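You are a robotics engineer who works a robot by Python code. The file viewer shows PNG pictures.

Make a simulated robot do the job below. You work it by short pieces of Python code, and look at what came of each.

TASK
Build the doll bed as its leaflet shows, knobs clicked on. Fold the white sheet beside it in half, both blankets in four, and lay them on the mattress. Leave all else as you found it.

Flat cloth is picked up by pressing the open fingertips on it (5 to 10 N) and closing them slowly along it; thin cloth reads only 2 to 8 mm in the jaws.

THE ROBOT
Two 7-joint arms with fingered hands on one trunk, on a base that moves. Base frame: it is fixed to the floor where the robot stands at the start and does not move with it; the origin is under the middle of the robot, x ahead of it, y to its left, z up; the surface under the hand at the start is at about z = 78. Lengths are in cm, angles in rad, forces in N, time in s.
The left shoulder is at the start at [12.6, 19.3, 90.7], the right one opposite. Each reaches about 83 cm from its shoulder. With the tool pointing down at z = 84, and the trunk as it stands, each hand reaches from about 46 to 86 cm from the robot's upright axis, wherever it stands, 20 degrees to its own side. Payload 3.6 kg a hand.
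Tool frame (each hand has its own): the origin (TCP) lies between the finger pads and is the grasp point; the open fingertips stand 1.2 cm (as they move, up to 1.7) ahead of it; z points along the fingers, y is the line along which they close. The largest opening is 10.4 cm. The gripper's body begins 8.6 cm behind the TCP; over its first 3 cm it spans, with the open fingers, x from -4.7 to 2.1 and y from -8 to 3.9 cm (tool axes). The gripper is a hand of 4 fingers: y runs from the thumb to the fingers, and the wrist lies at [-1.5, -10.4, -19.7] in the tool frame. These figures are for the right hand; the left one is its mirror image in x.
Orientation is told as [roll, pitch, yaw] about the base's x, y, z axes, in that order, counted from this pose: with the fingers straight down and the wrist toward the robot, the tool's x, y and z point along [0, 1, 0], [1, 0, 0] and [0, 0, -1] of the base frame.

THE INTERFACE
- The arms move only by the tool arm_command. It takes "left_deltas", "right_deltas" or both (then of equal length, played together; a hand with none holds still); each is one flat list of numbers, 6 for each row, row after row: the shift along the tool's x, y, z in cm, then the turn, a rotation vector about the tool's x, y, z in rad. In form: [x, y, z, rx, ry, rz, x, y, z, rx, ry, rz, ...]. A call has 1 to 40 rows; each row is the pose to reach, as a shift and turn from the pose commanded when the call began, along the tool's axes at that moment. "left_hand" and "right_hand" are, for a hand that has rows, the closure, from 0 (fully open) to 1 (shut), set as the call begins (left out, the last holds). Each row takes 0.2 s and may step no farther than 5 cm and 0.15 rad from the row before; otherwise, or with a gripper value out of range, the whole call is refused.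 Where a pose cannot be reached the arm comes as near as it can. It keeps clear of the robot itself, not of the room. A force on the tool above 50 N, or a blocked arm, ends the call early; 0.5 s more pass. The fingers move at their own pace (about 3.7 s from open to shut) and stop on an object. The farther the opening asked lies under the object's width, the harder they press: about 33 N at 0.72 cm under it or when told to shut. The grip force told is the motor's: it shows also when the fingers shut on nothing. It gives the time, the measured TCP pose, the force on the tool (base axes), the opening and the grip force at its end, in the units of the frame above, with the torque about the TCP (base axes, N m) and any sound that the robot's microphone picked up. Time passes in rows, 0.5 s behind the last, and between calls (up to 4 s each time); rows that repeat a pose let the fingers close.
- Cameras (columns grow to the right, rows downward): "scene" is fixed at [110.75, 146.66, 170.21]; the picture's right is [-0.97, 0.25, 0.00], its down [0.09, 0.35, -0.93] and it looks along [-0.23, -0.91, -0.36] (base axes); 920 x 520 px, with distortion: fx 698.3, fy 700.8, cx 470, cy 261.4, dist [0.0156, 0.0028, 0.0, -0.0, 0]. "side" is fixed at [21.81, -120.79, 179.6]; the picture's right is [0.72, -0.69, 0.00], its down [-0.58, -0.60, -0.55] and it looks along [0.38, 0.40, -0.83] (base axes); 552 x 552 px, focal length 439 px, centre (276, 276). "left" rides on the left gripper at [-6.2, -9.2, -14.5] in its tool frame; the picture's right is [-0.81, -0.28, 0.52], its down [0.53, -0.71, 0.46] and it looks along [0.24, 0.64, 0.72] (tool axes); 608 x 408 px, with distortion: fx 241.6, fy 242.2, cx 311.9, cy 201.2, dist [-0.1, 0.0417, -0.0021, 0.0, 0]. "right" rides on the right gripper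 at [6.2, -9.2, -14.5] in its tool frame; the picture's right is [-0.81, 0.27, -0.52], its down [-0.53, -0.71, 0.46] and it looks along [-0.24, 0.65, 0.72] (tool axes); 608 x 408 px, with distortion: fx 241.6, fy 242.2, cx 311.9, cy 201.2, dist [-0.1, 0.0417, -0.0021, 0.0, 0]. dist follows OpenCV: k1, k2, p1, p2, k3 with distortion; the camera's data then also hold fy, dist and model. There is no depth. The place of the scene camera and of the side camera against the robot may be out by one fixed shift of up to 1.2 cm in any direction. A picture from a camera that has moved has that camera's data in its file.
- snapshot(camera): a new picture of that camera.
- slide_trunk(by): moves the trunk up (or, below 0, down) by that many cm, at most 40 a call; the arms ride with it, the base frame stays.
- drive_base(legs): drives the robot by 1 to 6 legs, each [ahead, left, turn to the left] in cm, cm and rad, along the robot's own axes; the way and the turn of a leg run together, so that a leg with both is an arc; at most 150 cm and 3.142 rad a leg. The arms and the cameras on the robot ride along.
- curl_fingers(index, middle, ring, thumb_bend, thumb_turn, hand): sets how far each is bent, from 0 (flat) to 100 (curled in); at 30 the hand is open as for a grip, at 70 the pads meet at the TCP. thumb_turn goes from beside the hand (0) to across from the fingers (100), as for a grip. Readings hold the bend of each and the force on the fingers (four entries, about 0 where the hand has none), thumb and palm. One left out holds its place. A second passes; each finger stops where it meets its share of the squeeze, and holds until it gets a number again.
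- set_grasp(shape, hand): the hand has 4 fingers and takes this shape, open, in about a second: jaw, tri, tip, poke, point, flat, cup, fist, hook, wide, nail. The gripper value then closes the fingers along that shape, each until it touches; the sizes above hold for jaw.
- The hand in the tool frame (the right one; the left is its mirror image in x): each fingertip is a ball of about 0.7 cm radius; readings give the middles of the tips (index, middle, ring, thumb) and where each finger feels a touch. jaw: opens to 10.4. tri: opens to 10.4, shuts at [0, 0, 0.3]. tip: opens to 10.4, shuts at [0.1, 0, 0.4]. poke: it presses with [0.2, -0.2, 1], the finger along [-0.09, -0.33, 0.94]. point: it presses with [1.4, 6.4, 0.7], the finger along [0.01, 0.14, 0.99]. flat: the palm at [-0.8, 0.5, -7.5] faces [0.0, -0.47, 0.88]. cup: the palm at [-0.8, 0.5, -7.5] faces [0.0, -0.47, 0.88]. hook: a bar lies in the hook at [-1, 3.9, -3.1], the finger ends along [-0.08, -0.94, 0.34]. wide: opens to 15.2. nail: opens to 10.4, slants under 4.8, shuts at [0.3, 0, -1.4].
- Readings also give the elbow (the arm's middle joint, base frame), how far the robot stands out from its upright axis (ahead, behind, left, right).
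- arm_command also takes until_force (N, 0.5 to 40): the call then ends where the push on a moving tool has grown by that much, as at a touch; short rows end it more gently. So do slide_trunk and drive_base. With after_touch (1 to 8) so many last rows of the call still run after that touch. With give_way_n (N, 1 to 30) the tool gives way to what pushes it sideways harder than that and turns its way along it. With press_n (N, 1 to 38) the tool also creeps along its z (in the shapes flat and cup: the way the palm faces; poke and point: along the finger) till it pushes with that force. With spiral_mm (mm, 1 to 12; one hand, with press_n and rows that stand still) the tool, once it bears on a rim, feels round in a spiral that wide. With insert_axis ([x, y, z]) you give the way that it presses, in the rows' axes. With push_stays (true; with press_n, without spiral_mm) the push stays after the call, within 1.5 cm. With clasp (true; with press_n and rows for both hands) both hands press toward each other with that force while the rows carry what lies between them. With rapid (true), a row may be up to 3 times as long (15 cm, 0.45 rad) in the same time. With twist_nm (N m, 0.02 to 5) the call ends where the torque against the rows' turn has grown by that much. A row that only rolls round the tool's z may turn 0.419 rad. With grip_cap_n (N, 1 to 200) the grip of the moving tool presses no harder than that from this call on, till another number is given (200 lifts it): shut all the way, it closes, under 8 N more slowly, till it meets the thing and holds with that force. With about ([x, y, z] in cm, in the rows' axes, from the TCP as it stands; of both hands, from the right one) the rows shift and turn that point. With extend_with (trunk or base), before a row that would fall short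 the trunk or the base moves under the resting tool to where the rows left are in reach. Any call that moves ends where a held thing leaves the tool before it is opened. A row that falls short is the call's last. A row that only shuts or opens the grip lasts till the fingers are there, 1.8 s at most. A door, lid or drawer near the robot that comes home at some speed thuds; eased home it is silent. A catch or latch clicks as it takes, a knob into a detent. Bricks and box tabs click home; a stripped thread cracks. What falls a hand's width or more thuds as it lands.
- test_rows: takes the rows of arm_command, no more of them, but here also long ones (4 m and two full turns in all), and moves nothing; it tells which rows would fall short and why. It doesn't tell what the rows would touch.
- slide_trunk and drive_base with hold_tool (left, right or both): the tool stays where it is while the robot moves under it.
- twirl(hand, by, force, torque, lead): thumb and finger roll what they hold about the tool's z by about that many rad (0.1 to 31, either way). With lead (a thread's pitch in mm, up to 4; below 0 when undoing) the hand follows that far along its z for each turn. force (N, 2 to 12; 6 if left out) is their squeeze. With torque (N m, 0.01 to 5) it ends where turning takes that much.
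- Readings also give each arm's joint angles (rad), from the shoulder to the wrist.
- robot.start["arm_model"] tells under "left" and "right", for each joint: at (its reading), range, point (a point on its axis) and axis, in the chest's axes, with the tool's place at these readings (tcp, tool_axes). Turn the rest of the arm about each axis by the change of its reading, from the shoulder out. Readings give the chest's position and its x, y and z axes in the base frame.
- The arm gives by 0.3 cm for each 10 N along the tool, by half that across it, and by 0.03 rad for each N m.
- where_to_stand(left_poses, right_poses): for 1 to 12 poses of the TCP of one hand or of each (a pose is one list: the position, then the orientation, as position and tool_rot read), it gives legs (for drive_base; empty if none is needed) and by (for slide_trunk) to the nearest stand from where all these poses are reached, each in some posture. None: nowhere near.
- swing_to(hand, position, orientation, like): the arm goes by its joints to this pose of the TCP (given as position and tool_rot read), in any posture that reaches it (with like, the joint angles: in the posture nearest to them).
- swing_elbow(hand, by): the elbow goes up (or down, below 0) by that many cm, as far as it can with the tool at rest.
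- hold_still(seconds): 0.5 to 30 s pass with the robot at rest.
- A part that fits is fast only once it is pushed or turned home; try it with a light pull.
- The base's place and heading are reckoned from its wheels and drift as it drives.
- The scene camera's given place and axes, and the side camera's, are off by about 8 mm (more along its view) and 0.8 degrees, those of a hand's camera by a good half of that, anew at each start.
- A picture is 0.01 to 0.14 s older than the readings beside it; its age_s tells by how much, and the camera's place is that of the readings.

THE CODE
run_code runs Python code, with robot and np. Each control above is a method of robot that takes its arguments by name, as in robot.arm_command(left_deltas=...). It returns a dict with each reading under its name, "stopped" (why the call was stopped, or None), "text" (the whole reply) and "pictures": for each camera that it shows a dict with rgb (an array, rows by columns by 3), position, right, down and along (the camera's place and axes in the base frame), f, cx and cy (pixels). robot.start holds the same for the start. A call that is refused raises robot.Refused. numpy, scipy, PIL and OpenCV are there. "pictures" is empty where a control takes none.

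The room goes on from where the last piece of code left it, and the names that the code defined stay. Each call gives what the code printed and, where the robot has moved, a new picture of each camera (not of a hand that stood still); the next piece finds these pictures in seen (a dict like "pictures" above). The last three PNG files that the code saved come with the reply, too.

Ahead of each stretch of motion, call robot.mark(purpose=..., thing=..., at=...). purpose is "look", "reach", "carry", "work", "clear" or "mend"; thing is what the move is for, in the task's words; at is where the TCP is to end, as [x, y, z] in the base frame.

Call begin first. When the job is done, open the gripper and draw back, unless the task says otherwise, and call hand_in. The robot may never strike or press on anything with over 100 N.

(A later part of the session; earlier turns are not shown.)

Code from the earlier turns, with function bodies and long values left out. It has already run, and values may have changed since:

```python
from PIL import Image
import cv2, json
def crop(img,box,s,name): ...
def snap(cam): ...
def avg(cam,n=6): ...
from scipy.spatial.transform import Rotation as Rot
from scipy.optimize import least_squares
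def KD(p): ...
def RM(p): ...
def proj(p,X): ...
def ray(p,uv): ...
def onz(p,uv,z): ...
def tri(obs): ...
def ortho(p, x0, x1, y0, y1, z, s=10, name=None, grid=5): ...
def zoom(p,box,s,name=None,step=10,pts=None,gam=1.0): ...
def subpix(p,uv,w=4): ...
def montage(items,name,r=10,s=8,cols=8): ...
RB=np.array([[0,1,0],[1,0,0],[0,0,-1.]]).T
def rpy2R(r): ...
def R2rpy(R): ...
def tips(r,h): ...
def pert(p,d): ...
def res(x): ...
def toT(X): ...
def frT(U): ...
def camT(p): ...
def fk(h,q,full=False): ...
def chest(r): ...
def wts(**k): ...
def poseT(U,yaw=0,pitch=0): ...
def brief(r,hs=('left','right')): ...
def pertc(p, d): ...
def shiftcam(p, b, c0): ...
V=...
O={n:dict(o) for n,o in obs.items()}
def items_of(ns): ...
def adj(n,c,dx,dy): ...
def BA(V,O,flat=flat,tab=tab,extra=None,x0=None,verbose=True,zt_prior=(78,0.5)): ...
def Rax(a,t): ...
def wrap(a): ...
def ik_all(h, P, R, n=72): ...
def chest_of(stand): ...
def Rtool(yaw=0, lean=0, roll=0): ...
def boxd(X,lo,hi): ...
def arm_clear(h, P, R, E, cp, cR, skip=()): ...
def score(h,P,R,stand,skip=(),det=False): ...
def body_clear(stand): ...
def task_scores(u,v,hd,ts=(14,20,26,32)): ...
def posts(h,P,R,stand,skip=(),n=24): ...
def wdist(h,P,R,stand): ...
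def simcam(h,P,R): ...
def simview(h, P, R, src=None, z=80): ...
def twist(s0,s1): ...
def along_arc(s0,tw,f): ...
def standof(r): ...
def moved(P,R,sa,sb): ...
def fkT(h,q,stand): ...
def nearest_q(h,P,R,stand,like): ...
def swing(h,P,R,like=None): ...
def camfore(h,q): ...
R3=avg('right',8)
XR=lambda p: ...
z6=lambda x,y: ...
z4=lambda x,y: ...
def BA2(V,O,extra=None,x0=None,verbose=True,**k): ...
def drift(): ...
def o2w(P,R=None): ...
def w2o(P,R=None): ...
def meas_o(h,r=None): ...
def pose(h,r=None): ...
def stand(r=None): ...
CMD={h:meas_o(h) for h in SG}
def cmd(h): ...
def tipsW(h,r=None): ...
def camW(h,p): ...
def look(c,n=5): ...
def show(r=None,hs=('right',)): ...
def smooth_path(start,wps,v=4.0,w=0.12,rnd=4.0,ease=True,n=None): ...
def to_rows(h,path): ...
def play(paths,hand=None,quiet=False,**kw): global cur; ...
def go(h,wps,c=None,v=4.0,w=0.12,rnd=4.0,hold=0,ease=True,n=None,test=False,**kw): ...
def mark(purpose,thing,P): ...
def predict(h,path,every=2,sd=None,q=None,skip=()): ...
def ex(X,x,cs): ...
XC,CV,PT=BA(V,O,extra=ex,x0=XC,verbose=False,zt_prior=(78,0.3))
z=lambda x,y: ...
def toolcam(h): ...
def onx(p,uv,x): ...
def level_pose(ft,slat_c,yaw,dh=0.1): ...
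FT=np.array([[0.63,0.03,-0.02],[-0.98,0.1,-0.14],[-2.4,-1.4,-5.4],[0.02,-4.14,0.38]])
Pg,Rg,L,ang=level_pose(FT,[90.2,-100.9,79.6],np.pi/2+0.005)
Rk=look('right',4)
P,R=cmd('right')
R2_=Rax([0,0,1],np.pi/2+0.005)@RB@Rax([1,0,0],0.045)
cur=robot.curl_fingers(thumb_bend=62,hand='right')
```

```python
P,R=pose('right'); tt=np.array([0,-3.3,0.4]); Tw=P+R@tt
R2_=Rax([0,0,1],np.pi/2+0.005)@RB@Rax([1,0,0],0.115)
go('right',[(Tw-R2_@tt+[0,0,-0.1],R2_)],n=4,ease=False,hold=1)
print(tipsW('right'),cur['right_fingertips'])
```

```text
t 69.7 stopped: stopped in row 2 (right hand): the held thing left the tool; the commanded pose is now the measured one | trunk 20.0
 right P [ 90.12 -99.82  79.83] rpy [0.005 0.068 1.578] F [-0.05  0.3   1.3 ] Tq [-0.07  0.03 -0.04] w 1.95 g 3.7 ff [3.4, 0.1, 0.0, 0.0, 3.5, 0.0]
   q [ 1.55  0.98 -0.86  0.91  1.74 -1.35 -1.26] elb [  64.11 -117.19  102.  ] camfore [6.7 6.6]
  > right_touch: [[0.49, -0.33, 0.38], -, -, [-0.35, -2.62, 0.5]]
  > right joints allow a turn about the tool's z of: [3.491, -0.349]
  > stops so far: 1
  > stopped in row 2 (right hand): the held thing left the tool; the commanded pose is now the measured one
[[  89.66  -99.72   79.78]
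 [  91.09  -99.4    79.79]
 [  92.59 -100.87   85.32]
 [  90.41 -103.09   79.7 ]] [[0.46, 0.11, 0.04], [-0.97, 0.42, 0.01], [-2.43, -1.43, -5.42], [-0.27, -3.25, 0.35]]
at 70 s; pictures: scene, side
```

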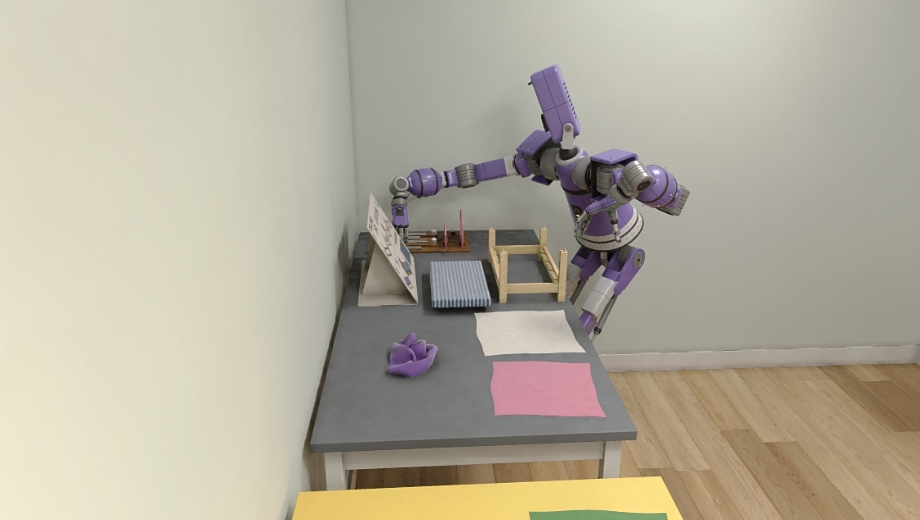

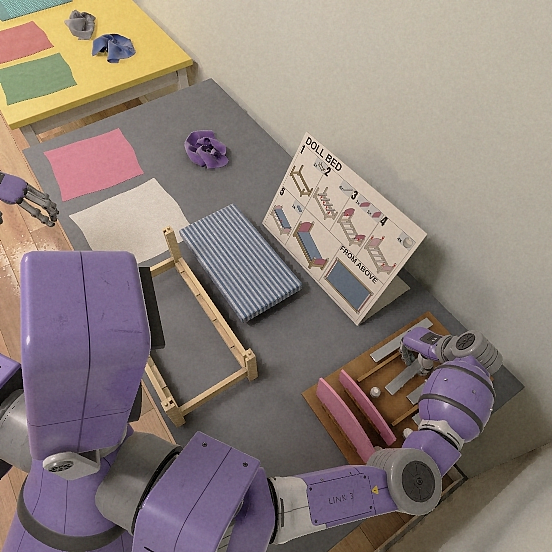

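```python
cur=robot.curl_fingers(thumb_bend=46,middle=73.6,hand='right')
CMD['right']=meas_o('right')
R2_=Rax([0,0,1],np.pi/2+0.005)@RB@Rax([1,0,0],0.085)
P,R=pose('right')
go('right',[([90.13,-99.85,79.3],R2_)],n=5,ease=False,until_force=3,grip_cap_n=14)
print(tipsW('right'),cur['right_fingertips'])
```

```text
t 72.2 stopped: stopped in row 5 (right hand): the force on the tool changed by as much as was asked; the commanded pose now lies on the row's line, as far along as the tool got | trunk 20.0
 right P [ 90.11 -99.81  79.63] rpy [0.005 0.077 1.58 ] F [-0.46  0.33  1.5 ] Tq [-0.05 -0.03 -0.03] w 2.79 g 0.4 ff [0.7, 0.0, 0.1, 0.0, 0.0, 0.1]
   q [ 1.55  0.97 -0.86  0.91  1.73 -1.35 -1.26] elb [  64.19 -117.07  102.  ] camfore [6.7 6.6]
  > right_touch: [[0.93, -0.03, 0.83], -, -, -]
  > right joints allow a turn about the tool's z of: [3.491, -0.349]
  > stops so far: 1
  > stopped in row 5 (right hand): the force on the tool changed by as much as was asked; the commanded pose now lies on the row's line, as far along as the tool got
[[  89.62  -99.76   79.6 ]
 [  91.16  -99.79   79.77]
 [  92.57 -100.79   85.13]
 [  90.16 -103.98   79.64]] [[0.49, 0.05, 0.03], [-1.05, 0.0, -0.15], [-2.43, -1.43, -5.42], [-0.02, -4.16, 0.31]]
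at 72 s; pictures: scene, right, side
```

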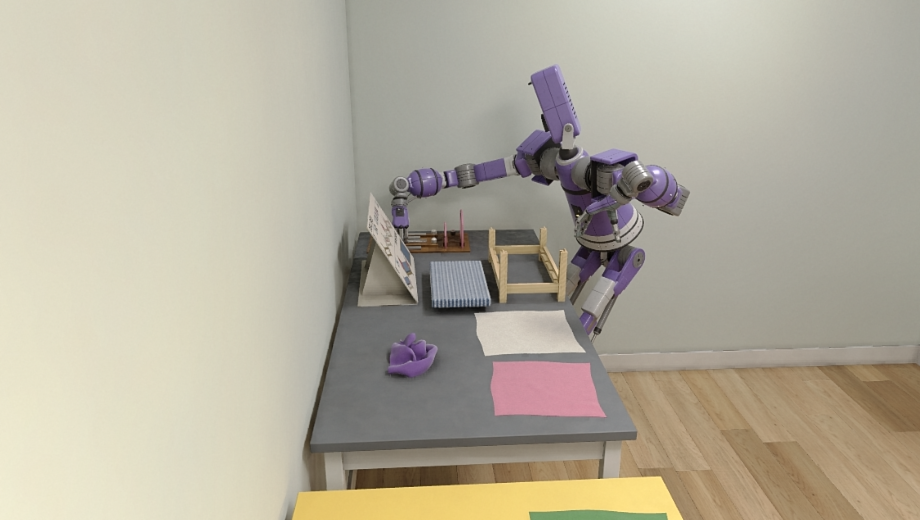

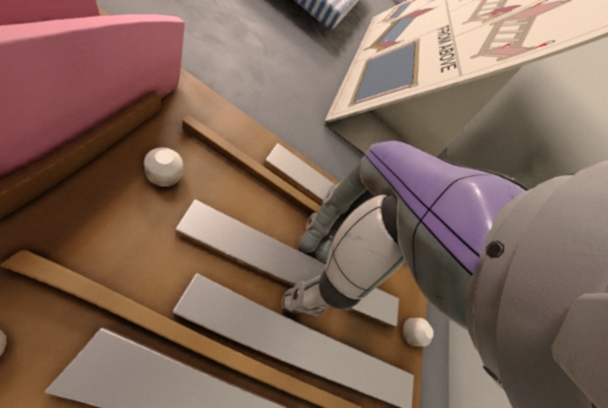

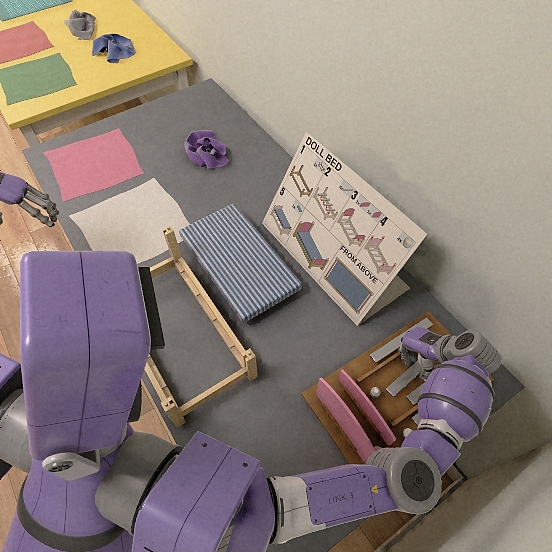

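```python
CMD['right']=meas_o('right')
cur=robot.curl_fingers(thumb_bend=70,hand='right'); show(); print(tipsW('right'),cur['right_fingertips'],cur['right_bend'])
```

```text
t 73.5 stopped: None | trunk 20.0
 right P [ 90.25 -99.85  79.79] rpy [-0.003  0.082  1.574] F [1.82 0.01 5.2 ] Tq [-0.12 -0.03  0.07] w 1.98 g 10.6 ff [4.9, 4.8, 0.0, 0.0, 12.1, 0.0]
   q [ 1.55  0.98 -0.86  0.92  1.73 -1.34 -1.25] elb [  64.11 -117.19  102.  ] camfore [6.7 6.7]
  > left_mean force: [0.14, 0.22, 0.15]
  > right_mean force: [-0.37, -0.35, 4.18]
  > right_touch: [[0.48, -0.25, 0.36], [-1.34, -0.03, 0.42], -, [-0.7, -2.83, 0.71]]
  > stops so far: 1
[[  89.64  -99.73   79.72]
 [  91.34  -99.46   79.85]
 [  92.66 -100.83   85.32]
 [  90.98 -102.96   79.58]] [[0.61, 0.13, 0.06], [-1.09, 0.38, -0.09], [-2.43, -1.43, -5.42], [-0.72, -3.08, 0.47]] [73.0, 72.0, 95.0, 70.0, 100.0]
at 73 s; pictures: scene, right, side
```

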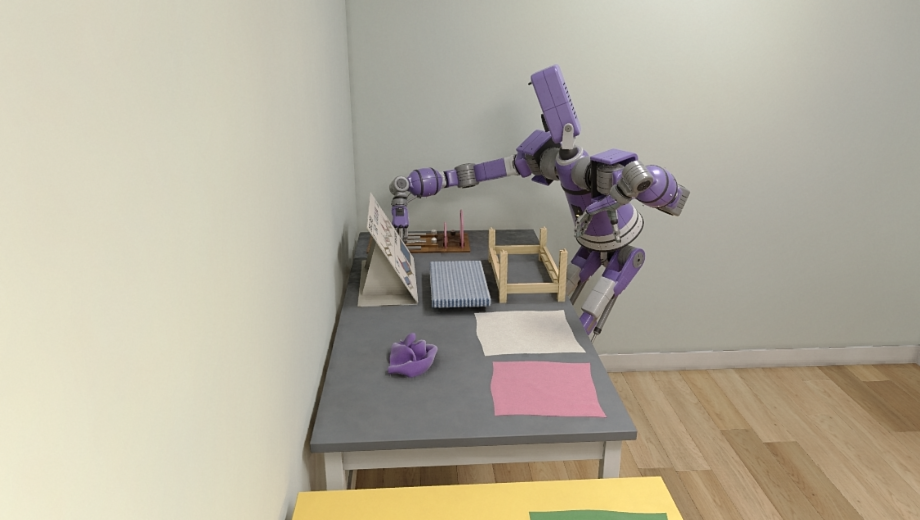

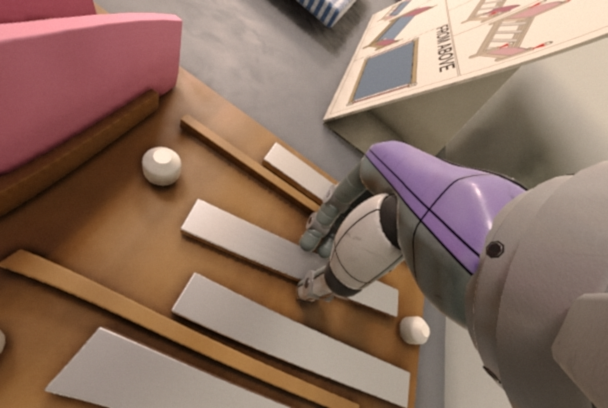

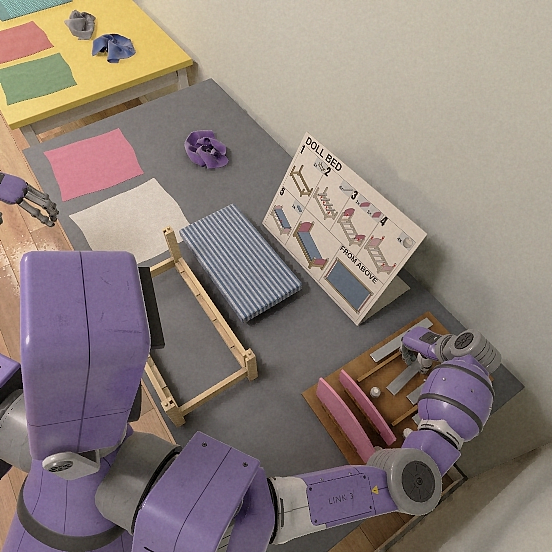

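```python
mark('carry','first slat',[90.2,-99.85,81.5])
P,R=cmd('right')
go('right',[(P+[0,0,1.8],R)],v=0.4,hold=1)
print(cur['right_fingertips'])
Rk=look('right',4); zoom(Rk,(160,170,420,350),5,'a.png',10,gam=0.8)
```

```text
t 75.0 stopped: None | trunk 20.0
 right P [ 90.15 -99.84  81.38] rpy [0.    0.08  1.576] F [-0.27  0.36  0.3 ] Tq [-0.07 -0.04 -0.02] w 1.68 g 8.7 ff [5.6, 3.6, 0.0, 0.0, 8.4, 0.0]
   q [ 1.57  0.99 -0.85  0.95  1.72 -1.37 -1.22] elb [  64.18 -117.58  102.6 ] camfore [6.9 6.5]
  > right_touch: [[0.86, -0.07, 0.69], [-0.47, -0.11, 0.71], -, [-0.24, -2.5, 0.61]]
  > right joints allow a turn about the tool's z of: [3.491, -0.349]
  > stops so far: 1
[[0.67, -0.02, 0.02], [-0.91, 0.33, 0.05], [-2.43, -1.43, -5.42], [-0.24, -3.03, 0.56]]
at 75 s; pictures: scene, right, side, a.png
```

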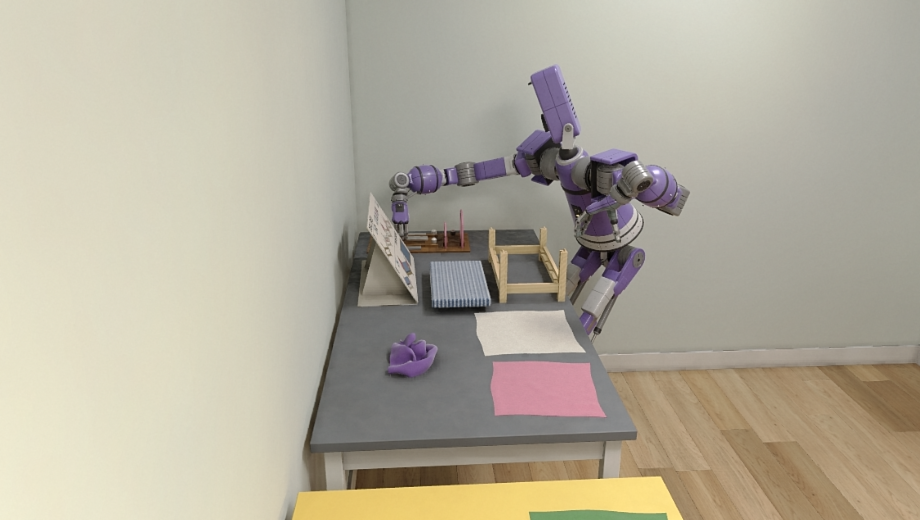

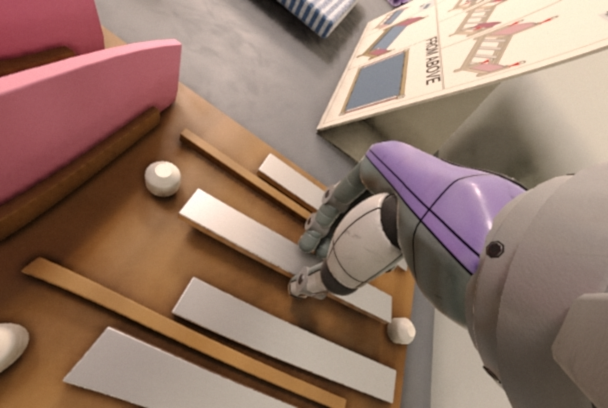

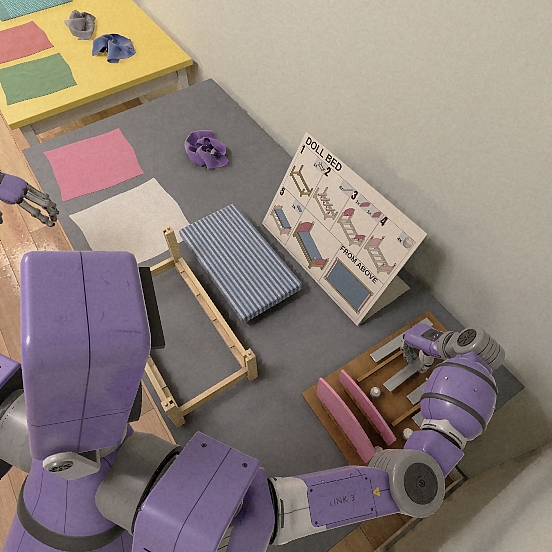

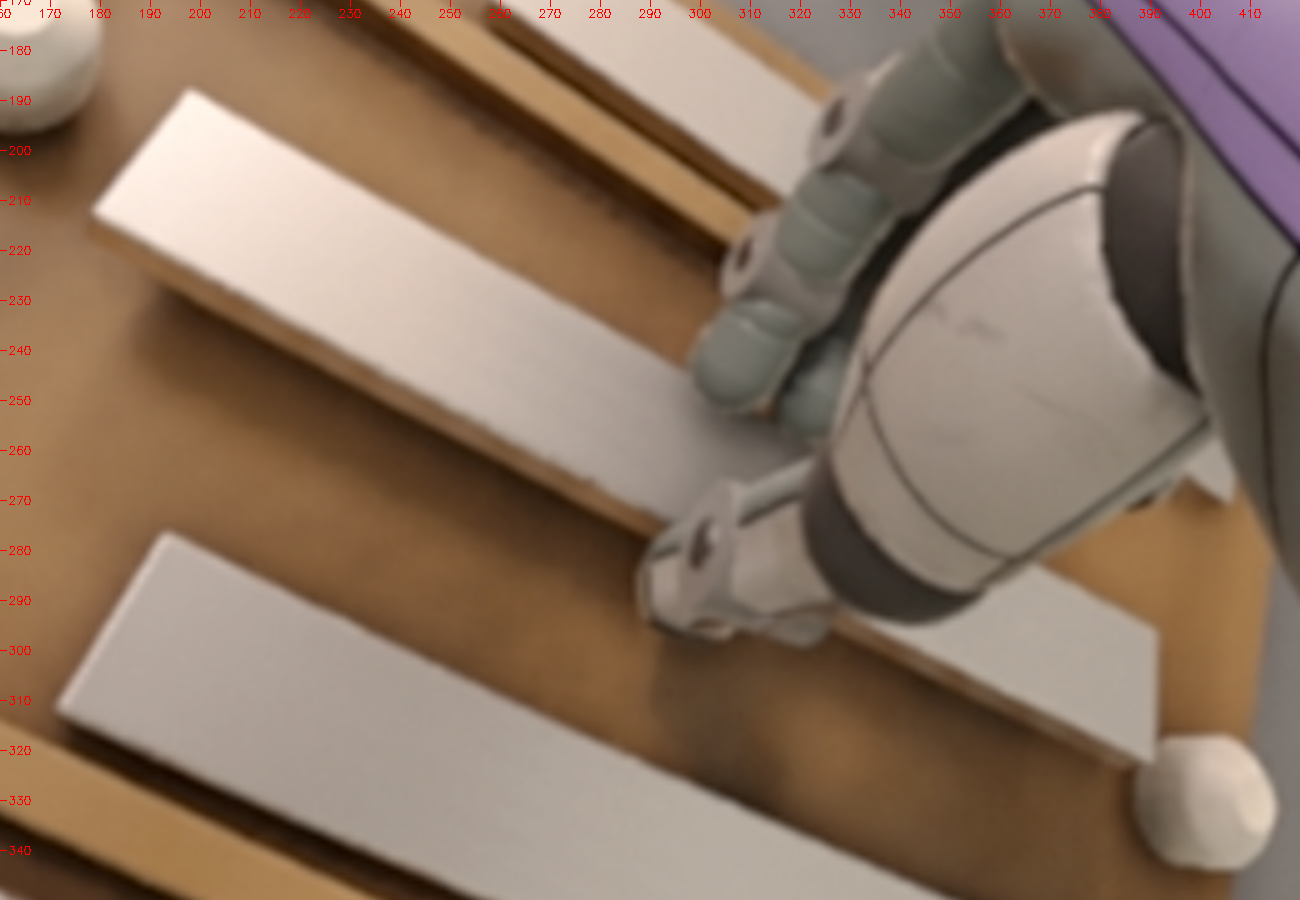

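```python
def fit_rect(cam,uvs,L=18.75,W=2.37,x0=None,idx=None):
    # corners order: (+x,+y),(+x,-y),(-x,-y),(-x,+y) of the part, top face
    M=np.array([[L/2,W/2,0],[L/2,-W/2,0],[-L/2,-W/2,0],[-L/2,W/2,0]])
    if idx is not None: M=M[idx]
    f=lambda x:(proj(cam,M@Rot.from_rotvec(x[3:]).as_matrix().T+x[:3])-np.array(uvs)).ravel()
    s=least_squares(f,np.zeros(6) if x0 is None else x0); return s.x,np.abs(s.fun).max()
z=lambda x,y:(160+x/5,170+y/5)
TC=toolcam('right')
xs,e=fit_rect(TC,[z(191,87),z(90,210),z(1155,767),z(1160,630)],x0=[0,-1.3,0.5,0,0,0]); print(xs[:3],np.degrees(xs[3:]),e)
zoom(R3,(0,0,200,100),7,'a.png',10)
zoom(R3,(100,40,260,170),8,'b.png',10)
```

```text
[ 0.14 -1.14  0.76] [ 1.88 -0.74 -1.23] 0.5289702934521756
at 75 s; pictures: a.png, b.png
```

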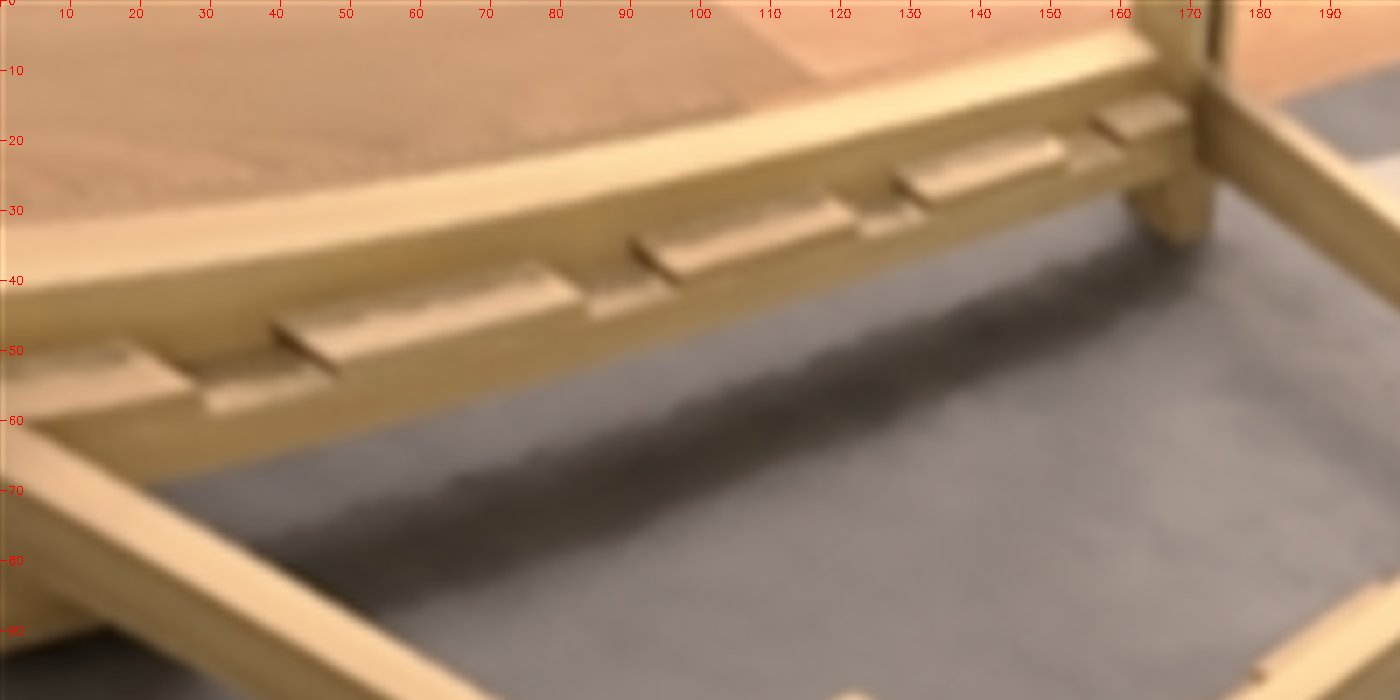

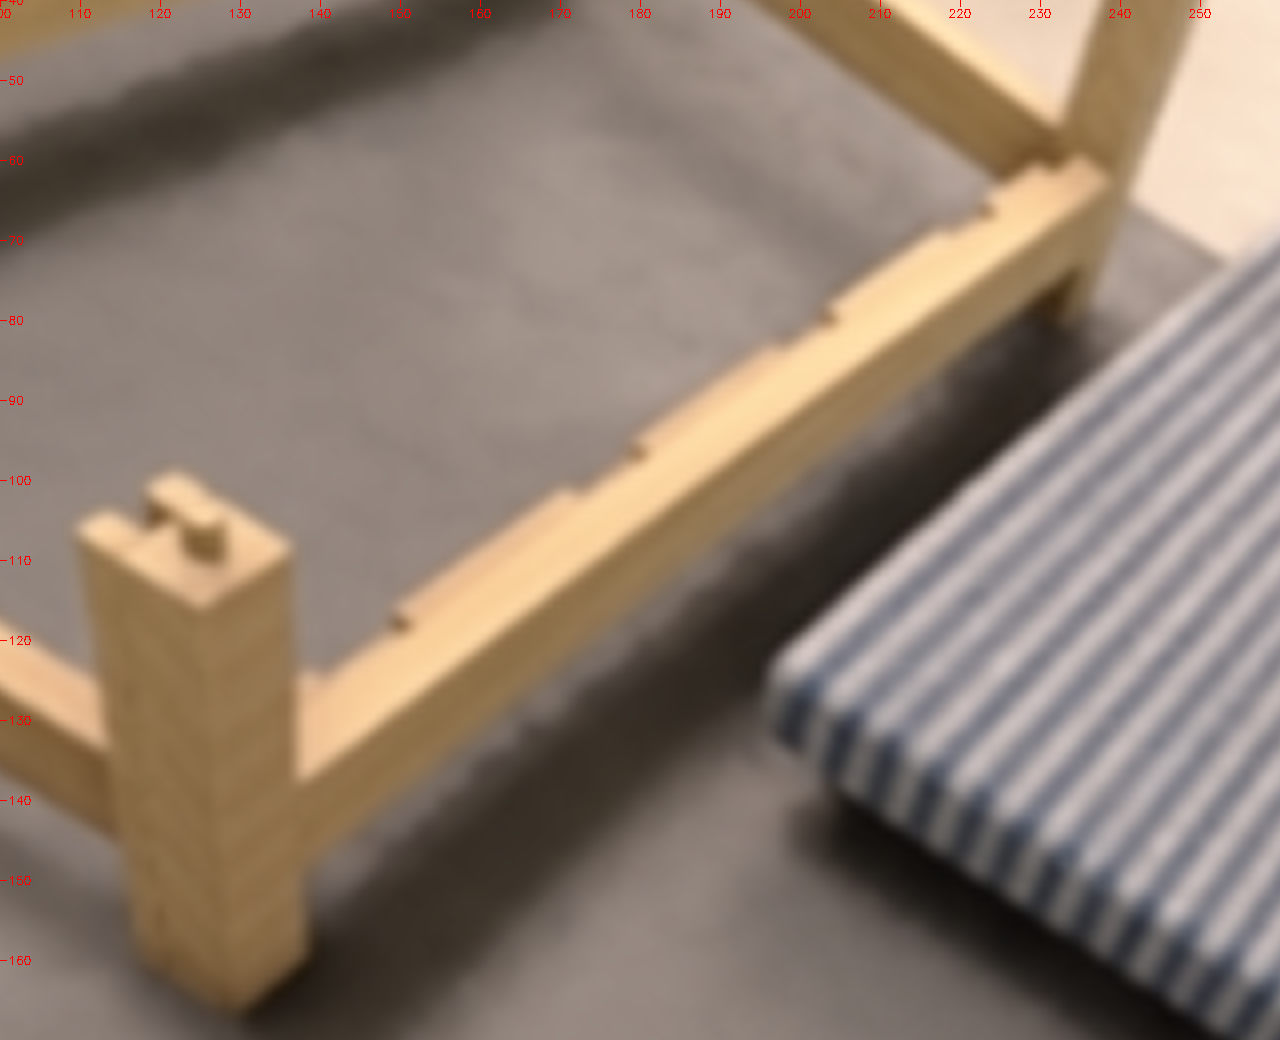

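```python
z7=lambda x,y:(x/7,y/7); z8=lambda x,y:(100+x/8,40+y/8); z5=lambda x,y:(75+x/5.5,215+y/5.5)
# (view, side(-1 front,+1 back), notch 1..4, edge(+1 left,-1 right), 'i' inner / 'o' outer, 't' top / 'f' floor / 'm' mid, uv)
NO=[('R3',-1,4,-1,'i','t',z7(196,383)),('R3',-1,4,-1,'o','t',z7(132,341)),('R3',-1,4,1,'i','t',z7(333,362)),('R3',-1,4,1,'o','t',z7(275,320)),('R3',-1,4,-1,'i','f',z7(208,413)),
('R3',-1,3,-1,'i','t',z7(585,293)),('R3',-1,3,-1,'o','t',z7(545,262)),('R3',-1,3,1,'i','t',z7(680,276)),('R3',-1,3,1,'o','t',z7(635,238)),('R3',-1,3,-1,'i','f',z7(594,319)),
('R3',-1,2,-1,'i','t',z7(857,214)),('R3',-1,2,1,'i','t',z7(925,201)),('R3',-1,2,1,'o','t',z7(897,174)),('R3',-1,1,-1,'i','t',z7(1067,152)),('R3',-1,1,1,'i','t',z7(1121,138)),
('R3',1,4,1,'i','t',z8(391,613)),('R3',1,3,1,'i','t',z8(630,445)),('R3',1,2,1,'i','t',z8(822,310)),('R3',1,1,1,'i','t',z8(980,204)),('R3',1,3,-1,'i','t',z8(567,487)),('R3',1,2,-1,'i','t',z8(778,345)),('R3',1,1,-1,'i','t',z8(940,229)),
('S',-1,2,1,'i','m',z5(328,624)),('S',-1,3,1,'i','m',z5(411,777)),('S',-1,4,1,'i','m',z5(502,939)),('S',-1,2,1,'o','m',z5(306,636)),('S',-1,3,1,'o','m',z5(389,790)),('S',-1,4,1,'o','m',z5(479,951)),
('S',1,1,1,'i','m',z5(577,317)),('S',1,2,1,'i','m',z5(667,443)),('S',1,3,1,'i','m',z5(757,580)),('S',1,4,1,'i','m',z5(853,727)),('S',1,1,1,'o','m',z5(599,306)),('S',1,2,1,'o','m',z5(686,433)),('S',1,3,1,'o','m',z5(777,569)),('S',1,4,1,'o','m',z5(875,716))]
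def npt(b,s,k,e,io,tf):
    cu,cv,ps,a,bb,zb,zf,p,w=b
    x=s*(bb if io=='i' else a); y=(2.5-k)*p+e*w/2; zz={'t':zb,'f':zf,'m':(zb+zf)/2}[tf]
    return np.array([cu,cv,0])+Rax([0,0,1],ps)@np.array([x,y,zz])
def fitbed(NO,b0,fixed=()):
    free=[i for i in range(9) if i not in fixed]
    def f(x):
        b=np.array(b0,float); b[free]=x
        return np.concatenate([proj(CV[o[0]],npt(b,*o[1:6]))[0]-o[6] for o in NO])
    s=least_squares(f,np.array(b0,float)[free],loss='soft_l1'); b=np.array(b0,float); b[free]=s.x
    print('bed cu,cv,yaw,a,b,zb,zf,pitch,w',np.array2string(b,precision=3),'rms %.2f'%np.sqrt(np.mean(s.fun**2)),'max %.1f'%np.abs(s.fun).max()); return b
BED=fitbed(NO,[47.6,-62,0,9.5,8.2,83.3,82.8,8.6,2.9])
print([BED[1]+(2.5-k)*BED[7] for k in(1,2,3,4)], np.mean([PT[n] for n in('sFL','sBL','sFR','sBR')],0))
d=ray(CV['R3'],[z7(0,287),z7(700,187),z7(1155,57)]); o=CV['R3']['position']; print(o+d*((BED[0]-BED[3]-o[0])/d[:,0])[:,None])
```

```text
bed cu,cv,yaw,a,b,zb,zf,pitch,w [ 47.583 -61.82   -0.004   9.421   8.378  82.469  81.921   8.624   2.618] rms 0.43 max 1.0
[np.float64(-48.88376302241692), np.float64(-57.50822639126684), np.float64(-66.13268976011676), np.float64(-74.75715312896668)] [ 47.62 -61.94  93.36]
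[[ 38.16 -77.47  83.91]
 [ 38.16 -62.61  83.4 ]
 [ 38.16 -44.66  83.7 ]]
at 75 s; pictures: none, as the robot has not moved
```

```python
def ex(X,x,cs):
    z=[X[n][2] for n in X if n[0]=='a']; return list((np.array(z)-np.mean(z))/0.03)+[((X['r1N'][2]+X['r2N'][2])/2-79.78)/0.1,(np.mean(z)-79.56)/0.03]
XC,CV,PT=BA(V,O,extra=ex,x0=XC,verbose=False,zt_prior=(78,0.3))
print(np.linalg.norm(PT['a3FL']-PT['a3NL']),np.linalg.norm(PT['a3FR']-PT['a3NR']),np.linalg.norm(PT['a2FR']-PT['a2NR']),np.linalg.norm(PT['a3NL']-PT['a3NR']))
BED=fitbed(NO,BED); TC=toolcam('right')
z=lambda x,y:(160+x/5,170+y/5)
xs,e=fit_rect(TC,[z(191,87),z(90,210),z(1155,767),z(1160,630)],L=18.65,x0=[0,-1.3,0.5,0,0,0]); print(xs[:3],np.degrees(xs[3:]),e)
def tool_for(xs,Pobj,Robj):
    Rts=Rot.from_rotvec(xs[3:]).as_matrix(); R=Robj@Rts.T; return np.array(Pobj)-R@xs[:3],R
def seat(k): return np.array([BED[0],BED[1],0])+Rax([0,0,1],BED[2])@np.array([0,(2.5-k)*BED[7],0])
Ph,Rh=tool_for(xs,seat(1)+[0,0,85.6],Rtool(np.pi/2+BED[2])); print(Ph,R2rpy(Rh))
wp=[([89,-98,89],None),([77,-85,95],Rh),([62,-64,94.5],Rh),(Ph+[1,-1.5,4],Rh),(Ph,Rh)]
p=go('right',wp,v=3.0,rnd=6,test=True); predict('right',p,3)
```

```text
cost 82.6 ztable 77.89
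S [-0.73  0.71  0.03] [-0.47 -0.15  0.08]
C [0.38 0.22 0.05] [ 0.39 -0.   -0.25]
L [-0.19 -0.41 -0.56] [-0.37  0.01 -0.3 ]
R [ 0.   -0.32 -0.71] [-0.24 -0.01 -0.24]
stand 1 [-0.29  1.79] -0.0019
18.74079693772466 18.693153180145114 18.714000917569294 2.3517404094733
bed cu,cv,yaw,a,b,zb,zf,pitch,w [ 47.578 -61.822  -0.004   9.418   8.376  82.575  82.027   8.622   2.617] rms 0.43 max 1.0
[ 0.19 -1.17  0.59] [ 2.06 -0.91 -1.14] 0.46158951895472455
[ 47.85 -47.74  86.23] [ 0.02 -0.04  1.55]
32 every row is in reach
right fingertips at the last pose, as now bent (base frame): [[38.4, -56.9, 85.8], [39.9, -56.9, 85.7], [41.2, -59.0, 91.1], [38.6, -59.9, 85.1]]
0 [ 90.06 -99.74  81.68] [ 1.58  0.98 -0.85  0.95  1.72 -1.38 -1.21] elb [  64.26 -117.69  102.6 ] room 6.0 self 14.7 dq 0.01 cam [6.9 6.5]
3 [ 89.53 -98.87  85.35] [ 1.62  1.01 -0.83  1.03  1.7  -1.43 -1.12] elb [  64.32 -118.24  103.66] room 7.6 self 15.0 dq 0.04 cam [7.1 6.2]
6 [ 86.29 -95.06  90.36] [ 1.64  1.06 -0.8   1.29  1.71 -1.44 -0.89] elb [  63.95 -119.54  104.63] room 7.0 self 15.5 dq 0.12 cam [6.6 6.8]
9 [ 80.63 -88.94  93.18] [ 1.62  1.07 -0.8   1.59  1.7  -1.35 -0.59] elb [  63.68 -120.08  104.65] room 6.4 self 15.6 dq 0.10 cam [4.9 8.1]
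12 [ 75.17 -82.44  94.94] [ 1.63  0.99 -0.79  1.78  1.6  -1.32 -0.31] elb [  64.56 -117.69  103.7 ] room 7.5 self 14.8 dq 0.09 cam [3. 9.]
15 [ 70.06 -75.29  94.77] [ 1.66  0.8  -0.84  1.87  1.42 -1.34 -0.07] elb [  65.87 -112.26  102.24] room 4.3 self 13.0 dq 0.08 cam [1.5 9.4]
18 [ 64.95 -68.13  94.6 ] [ 1.7   0.58 -0.91  1.87  1.25 -1.37  0.12] elb [  66.21 -105.32  101.19] room 3.2 self 10.6 dq 0.08 cam [0.2 9.5]
21 [ 59.58 -61.28  93.71] [ 1.71  0.35 -0.97  1.81  1.08 -1.41  0.25] elb [ 64.73 -98.08 100.02] room 2.3 self 8.0 dq 0.08 cam [-0.7  9.4]
24 [ 53.86 -54.86  91.85] [ 1.74  0.14 -1.11  1.69  0.97 -1.35  0.37] elb [ 62.4  -91.97 100.33] room 3.5 self 5.8 dq 0.07 cam [-1.9  9.3]
27 [ 49.   -49.33  89.59] [ 1.75 -0.05 -1.19  1.52  0.88 -1.28  0.42] elb [ 58.91 -86.87 100.32] room 4.7 self 4.1 dq 0.05 cam [-2.6  9.1]
30 [ 47.91 -47.83  86.46] [ 1.7  -0.1  -1.23  1.44  0.82 -1.22  0.41] elb [ 57.4  -86.    98.92] room 3.0 self 3.9 dq 0.02 cam [-2.8  9. ]
31 [ 47.85 -47.74  86.23] [ 1.69 -0.1  -1.23  1.43  0.81 -1.22  0.41] elb [ 57.28 -85.96  98.79] room 2.9 self 3.9 dq 0.01 cam [-2.8  9. ]
at 75 s; pictures: scene, side
```

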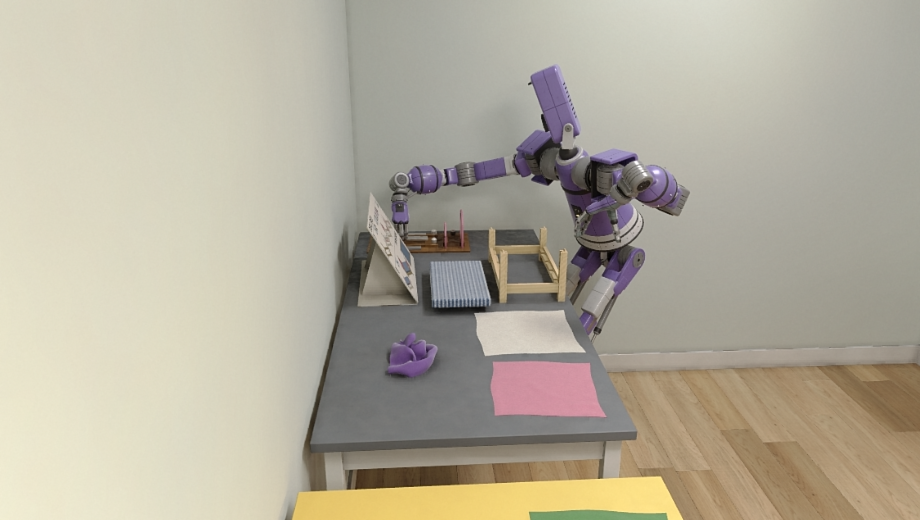

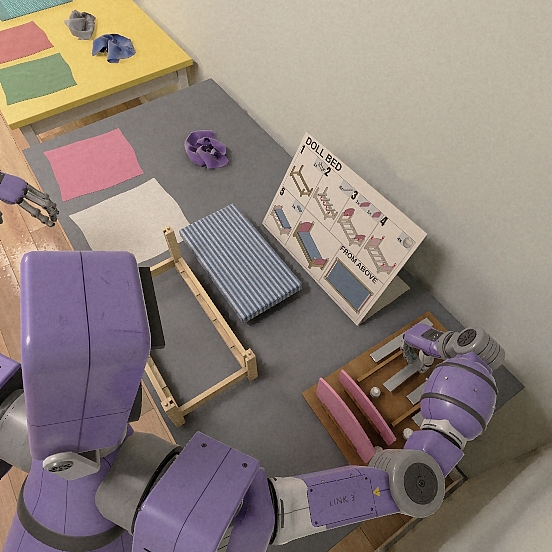

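```python
sdn=stand(); cp,cR=chest_of(sdn); P,R=pose('right')
Q,E=ik_all('right',cR.T@(P-cp),cR.T@R,72); Ew=cp+E@cR.T
for zt in(106,109):
    m=(Q[:,5]<0)&(Q[:,1]<1.5)&(Q[:,2]<0)&(Ew[:,1]<-112); i=np.where(m)[0][np.argmin(np.abs(Ew[m,2]-zt))]; print(Q[i],Ew[i])
    predict('right',p+smooth_path(p[-1],[(Ph-[0,0,2.9],Rh)],n=1),4,q=Q[i])
```

```text
[ 1.8   1.05 -1.32  0.95  2.   -1.23 -1.26] [  64.72 -118.41  105.82]
0 [ 90.06 -99.74  81.68] [ 1.81  1.05 -1.33  0.95  2.01 -1.24 -1.26] elb [  64.76 -118.38  105.95] room 8.1 self 15.1 dq 0.01 cam [6.  7.4]
4 [ 89.15 -98.29  87.49] [ 1.93  1.09 -1.33  1.08  1.97 -1.3  -1.11] elb [  64.6  -119.41  108.19] room 7.1 self 15.6 dq 0.05 cam [6.3 7.1]
8 [ 82.52 -90.98  92.24] [ 2.02  1.17 -1.38  1.5   1.94 -1.18 -0.74] elb [  63.65 -121.44  109.84] room 5.1 self 16.3 dq 0.10 cam [4.4 8.4]
12 [ 75.17 -82.44  94.94] [ 2.04  1.1  -1.35  1.78  1.8  -1.07 -0.35] elb [  64.63 -119.61  110.14] room 6.9 self 15.7 dq 0.10 cam [1.7 9.3]
16 [ 68.36 -72.9   94.71] [ 2.15  0.87 -1.49  1.88  1.6  -0.97  0.03] elb [  67.02 -112.79  111.55] room 13.6 self 13.1 dq 0.09 cam [-1.3  9.4]
20 [ 61.46 -63.45  94.27] [ 2.2   0.56 -1.58  1.83  1.43 -0.93  0.36] elb [  67.6  -103.21  112.91] room 14.9 self 9.5 dq 0.08 cam [-3.6  8.8]
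24 [ 53.86 -54.86  91.85] [ 2.19  0.24 -1.63  1.69  1.27 -0.91  0.6 ] elb [ 65.07 -93.3  112.64] room 12.8 self 5.6 dq 0.08 cam [-5.1  8. ]
28 [ 48.39 -48.53  88.3 ] [ 2.14 -0.02 -1.69  1.48  1.19 -0.88  0.69] elb [ 60.89 -86.33 110.84] room 7.4 self 2.9 dq 0.04 cam [-5.7  7.5]
32 [ 47.85 -47.74  83.33] [ 2.03 -0.07 -1.72  1.41  1.09 -0.83  0.7 ] elb [ 59.91 -85.47 107.47] room 6.0 self 2.8 dq 0.05 cam [-5.8  7.5]
[ 2.03  1.05 -1.76  0.95  2.26 -1.13 -1.33] [  65.2  -118.16  108.66]
0 [ 90.06 -99.74  81.68] [ 2.03  1.05 -1.73  0.95  2.25 -1.14 -1.32] elb [  65.19 -118.18  108.61] room 8.3 self 15.1 dq 0.02 cam [5.2 7.9]
4 [ 89.15 -98.29  87.49] [ 2.19  1.09 -1.78  1.08  2.2  -1.19 -1.18] elb [  64.78 -119.32  111.32] room 7.2 self 15.6 dq 0.06 cam [5.5 7.7]
8 [ 82.52 -90.98  92.24] [ 2.25  1.17 -1.7   1.5   2.06 -1.09 -0.79] elb [  63.6  -121.52  112.38] room 5.0 self 16.3 dq 0.10 cam [3.9 8.6]
12 [ 75.17 -82.44  94.94] [ 2.28  1.11 -1.65  1.78  1.9  -0.96 -0.38] elb [  64.45 -119.83  113.12] room 6.7 self 15.7 dq 0.10 cam [1.1 9.4]
16 [ 68.36 -72.9   94.71] [ 2.32  0.87 -1.71  1.88  1.69 -0.85  0.02] elb [  66.78 -112.86  114.68] room 13.6 self 13.2 dq 0.10 cam [-1.8  9.3]
20 [ 61.46 -63.45  94.27] [ 2.33  0.56 -1.73  1.83  1.5  -0.82  0.37] elb [  67.26 -103.17  115.96] room 15.9 self 9.6 dq 0.08 cam [-4.   8.6]
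24 [ 53.86 -54.86  91.85] [ 2.29  0.22 -1.75  1.69  1.34 -0.81  0.64] elb [ 64.69 -93.13 115.47] room 12.8 self 5.6 dq 0.09 cam [-5.6  7.7]
28 [ 48.39 -48.53  88.3 ] [ 2.23 -0.04 -1.79  1.48  1.26 -0.79  0.73] elb [ 60.54 -86.05 113.32] room 7.4 self 2.8 dq 0.04 cam [-6.1  7.3]
32 [ 47.85 -47.74  83.33] [ 2.12 -0.08 -1.83  1.41  1.15 -0.74  0.75] elb [ 59.73 -85.   109.82] room 6.0 self 2.5 dq 0.06 cam [-6.2  7.1]
at 75 s; pictures: none, as the robot has not moved
```

```python
mark('carry','first slat',Ph)
cur=robot.swing_elbow(hand='right',by=3.5); show()
if cur['right_grip_force']>4:
    go('right',wp,v=3.0,rnd=6)
    R6=look('right',8); cur6=cur
    zoom(R6,(120,100,470,408),4,'a.png',20)
```

```text
t 76.0 stopped: None | trunk 20.0
 right P [ 90.14 -99.81  81.39] rpy [0.    0.082 1.576] F [0.1  0.02 0.2 ] Tq [-0.02  0.01  0.01] w 1.68 g 9.0 ff [5.4, 3.6, 0.0, 0.1, 8.5, 0.1]
   q [ 1.79  1.05 -1.3   0.95  1.99 -1.24 -1.26] elb [  64.67 -118.19  105.7 ] camfore [5.9 7.4]
  > right_touch: [[0.91, -0.15, 0.71], [-0.52, -0.14, 0.66], -, [-0.17, -2.48, 0.7]]
  > stops so far: 1
t 82.7 stopped: None | trunk 19.9
 right P [ 47.97 -47.68  85.73] rpy [ 0.009 -0.035  1.548] F [-0.3  -0.05  0.3 ] Tq [-0.03 -0.04 -0.01] w 1.68 g 8.5 ff [5.4, 3.5, 0.1, 0.0, 8.5, 0.0]
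   q [ 1.98 -0.04 -1.59  1.46  1.05 -0.96  0.64] elb [ 60.37 -85.65 106.2 ] camfore [-5.3  7.9]
  > right_touch: [[0.9, -0.04, 0.66], [-0.52, -0.11, 0.69], -, [-0.24, -2.52, 0.59]]
  > right joints allow a turn about the tool's z of: [1.222, -1.222]
  > stops so far: 1
at 83 s; pictures: scene, right, side, a.png
```

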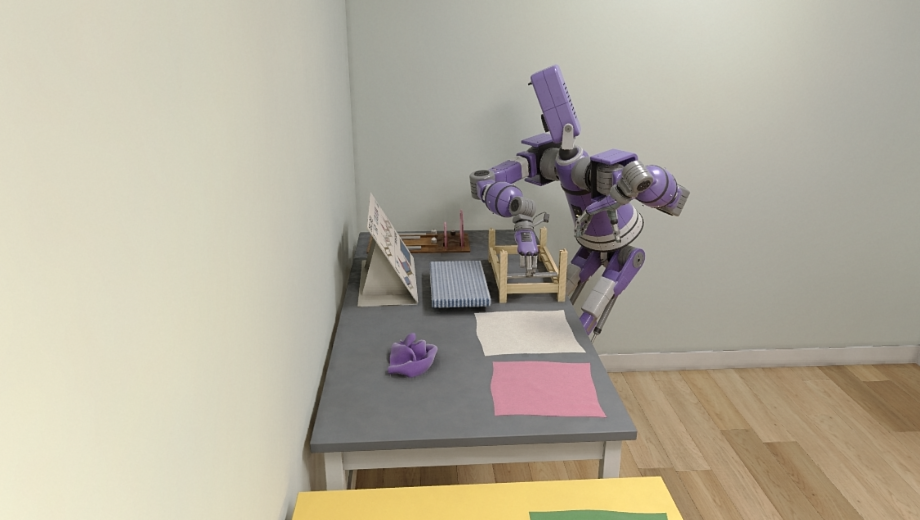

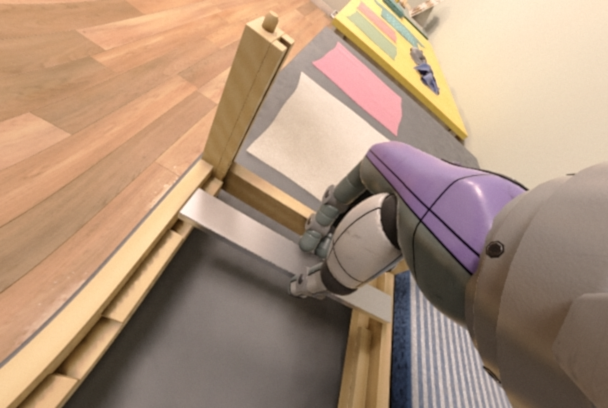

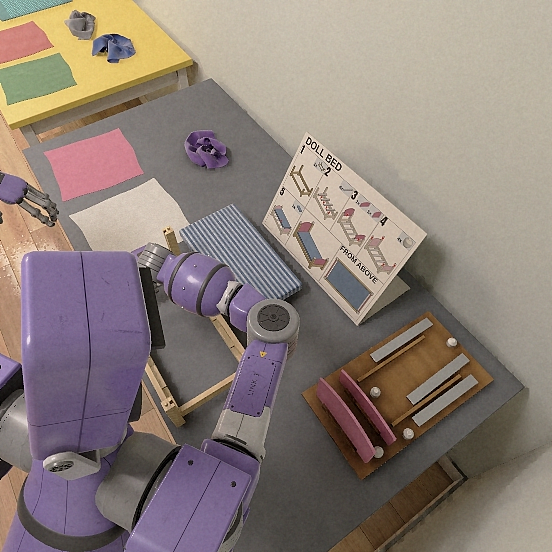

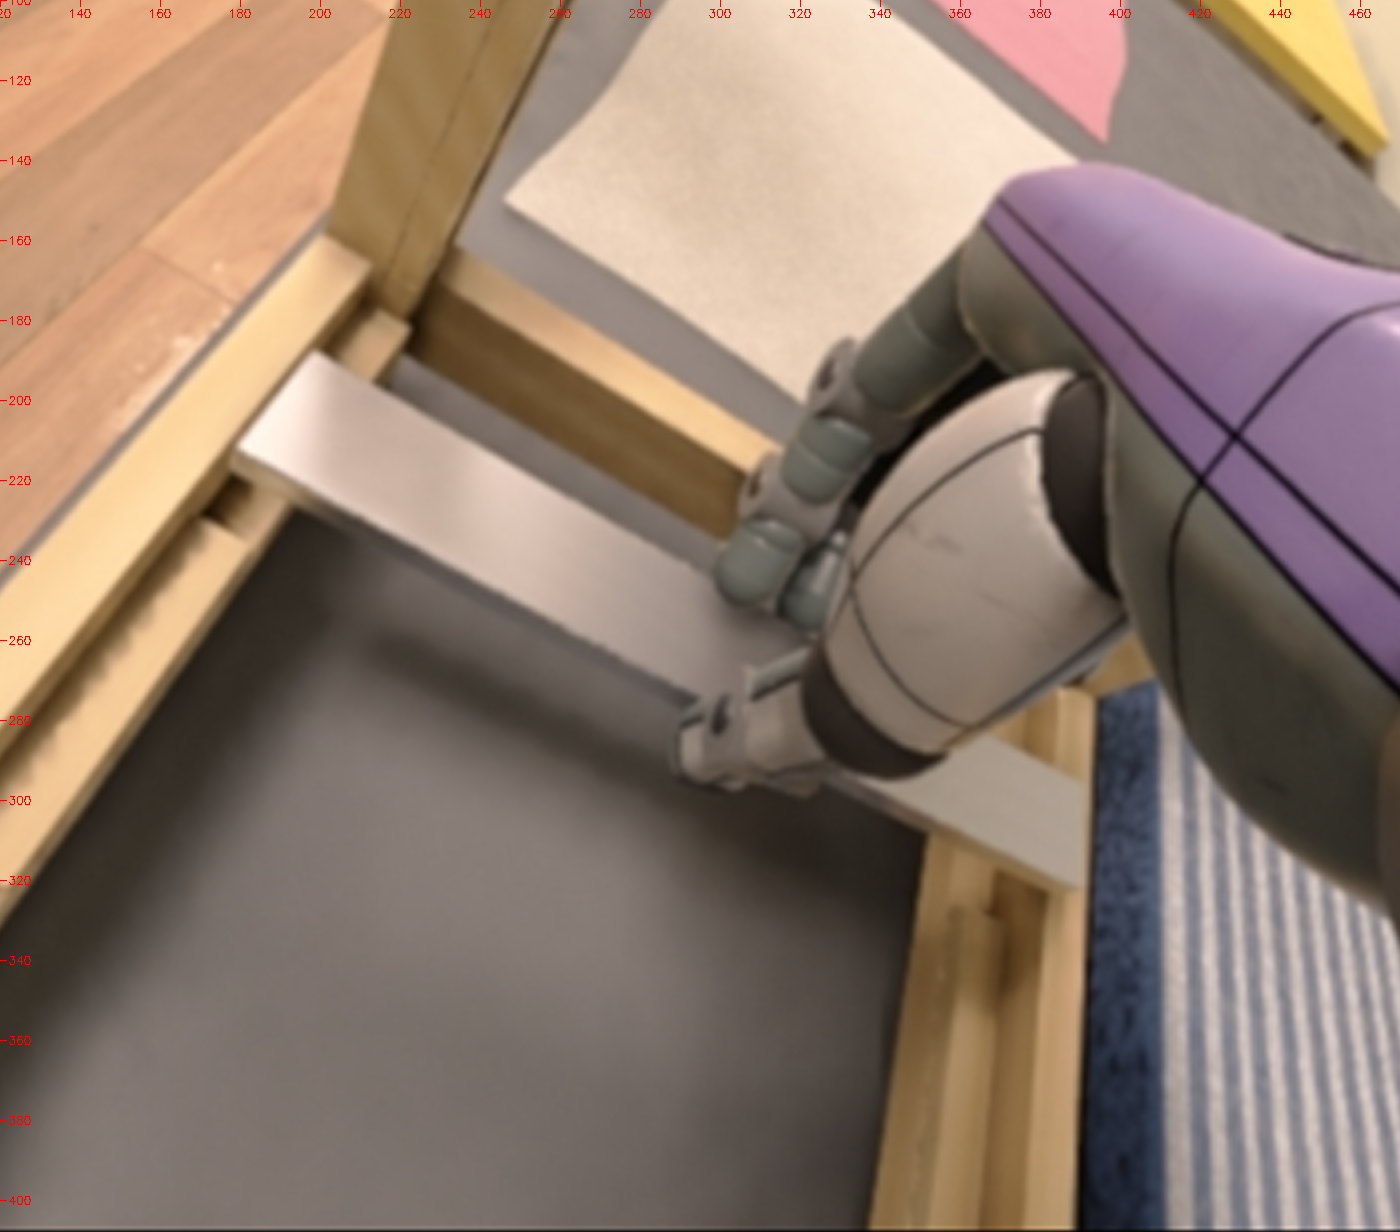

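```python
def bed_lines(b,zr=83.8,rw=1.2):
    L=[]
    for s in(-1,1):
        for k in(1,2,3,4):
            for e in(-1,1):
                L+=[(npt(b,s,k,e,'i','t'),npt(b,s,k,e,'o','t')),(npt(b,s,k,e,'i','t'),npt(b,s,k,e,'i','f'))]
            L+=[(npt(b,s,k,1,'i','f'),npt(b,s,k,-1,'i','f'))]
            if k<4: L+=[(npt(b,s,k,-1,'i','t'),npt(b,s,k+1,1,'i','t'))]
        for a in(b[3],b[3]+rw):
            L+=[tuple(np.array([b[0],b[1],0])+Rax([0,0,1],b[2])@np.array([s*a,y,zr]) for y in(-17.5,17.5))]
    return L
def overlay(p,box,s,lines,name=None,gam=1.0,pts=None,col=(0,255,0)):
    im=zoom(p,box,s,None,20 if s<6 else 10,pts,gam)
    for A,B in lines:
        X=np.linspace(A,B,max(3,int(np.linalg.norm(np.array(A)-B)*5))); uv=(proj(p,X)-box[:2])*s
        for q in uv:
            if 0<=q[0]<im.shape[1] and 0<=q[1]<im.shape[0]: cv2.circle(im,(int(round(q[0])),int(round(q[1]))),1,col,-1)
    if name: Image.fromarray(im).save(name)
    return im
overlay(R6,(20,150,240,408),5,bed_lines(BED),'a.png')
overlay(R6,(320,260,420,408),8,bed_lines(BED),'b.png')
zoom(R6,(235,0,305,60),10,'c.png',pts=proj(R6,[PT['sFL']]))
```

```text
at 83 s; pictures: a.png, b.png, c.png
```

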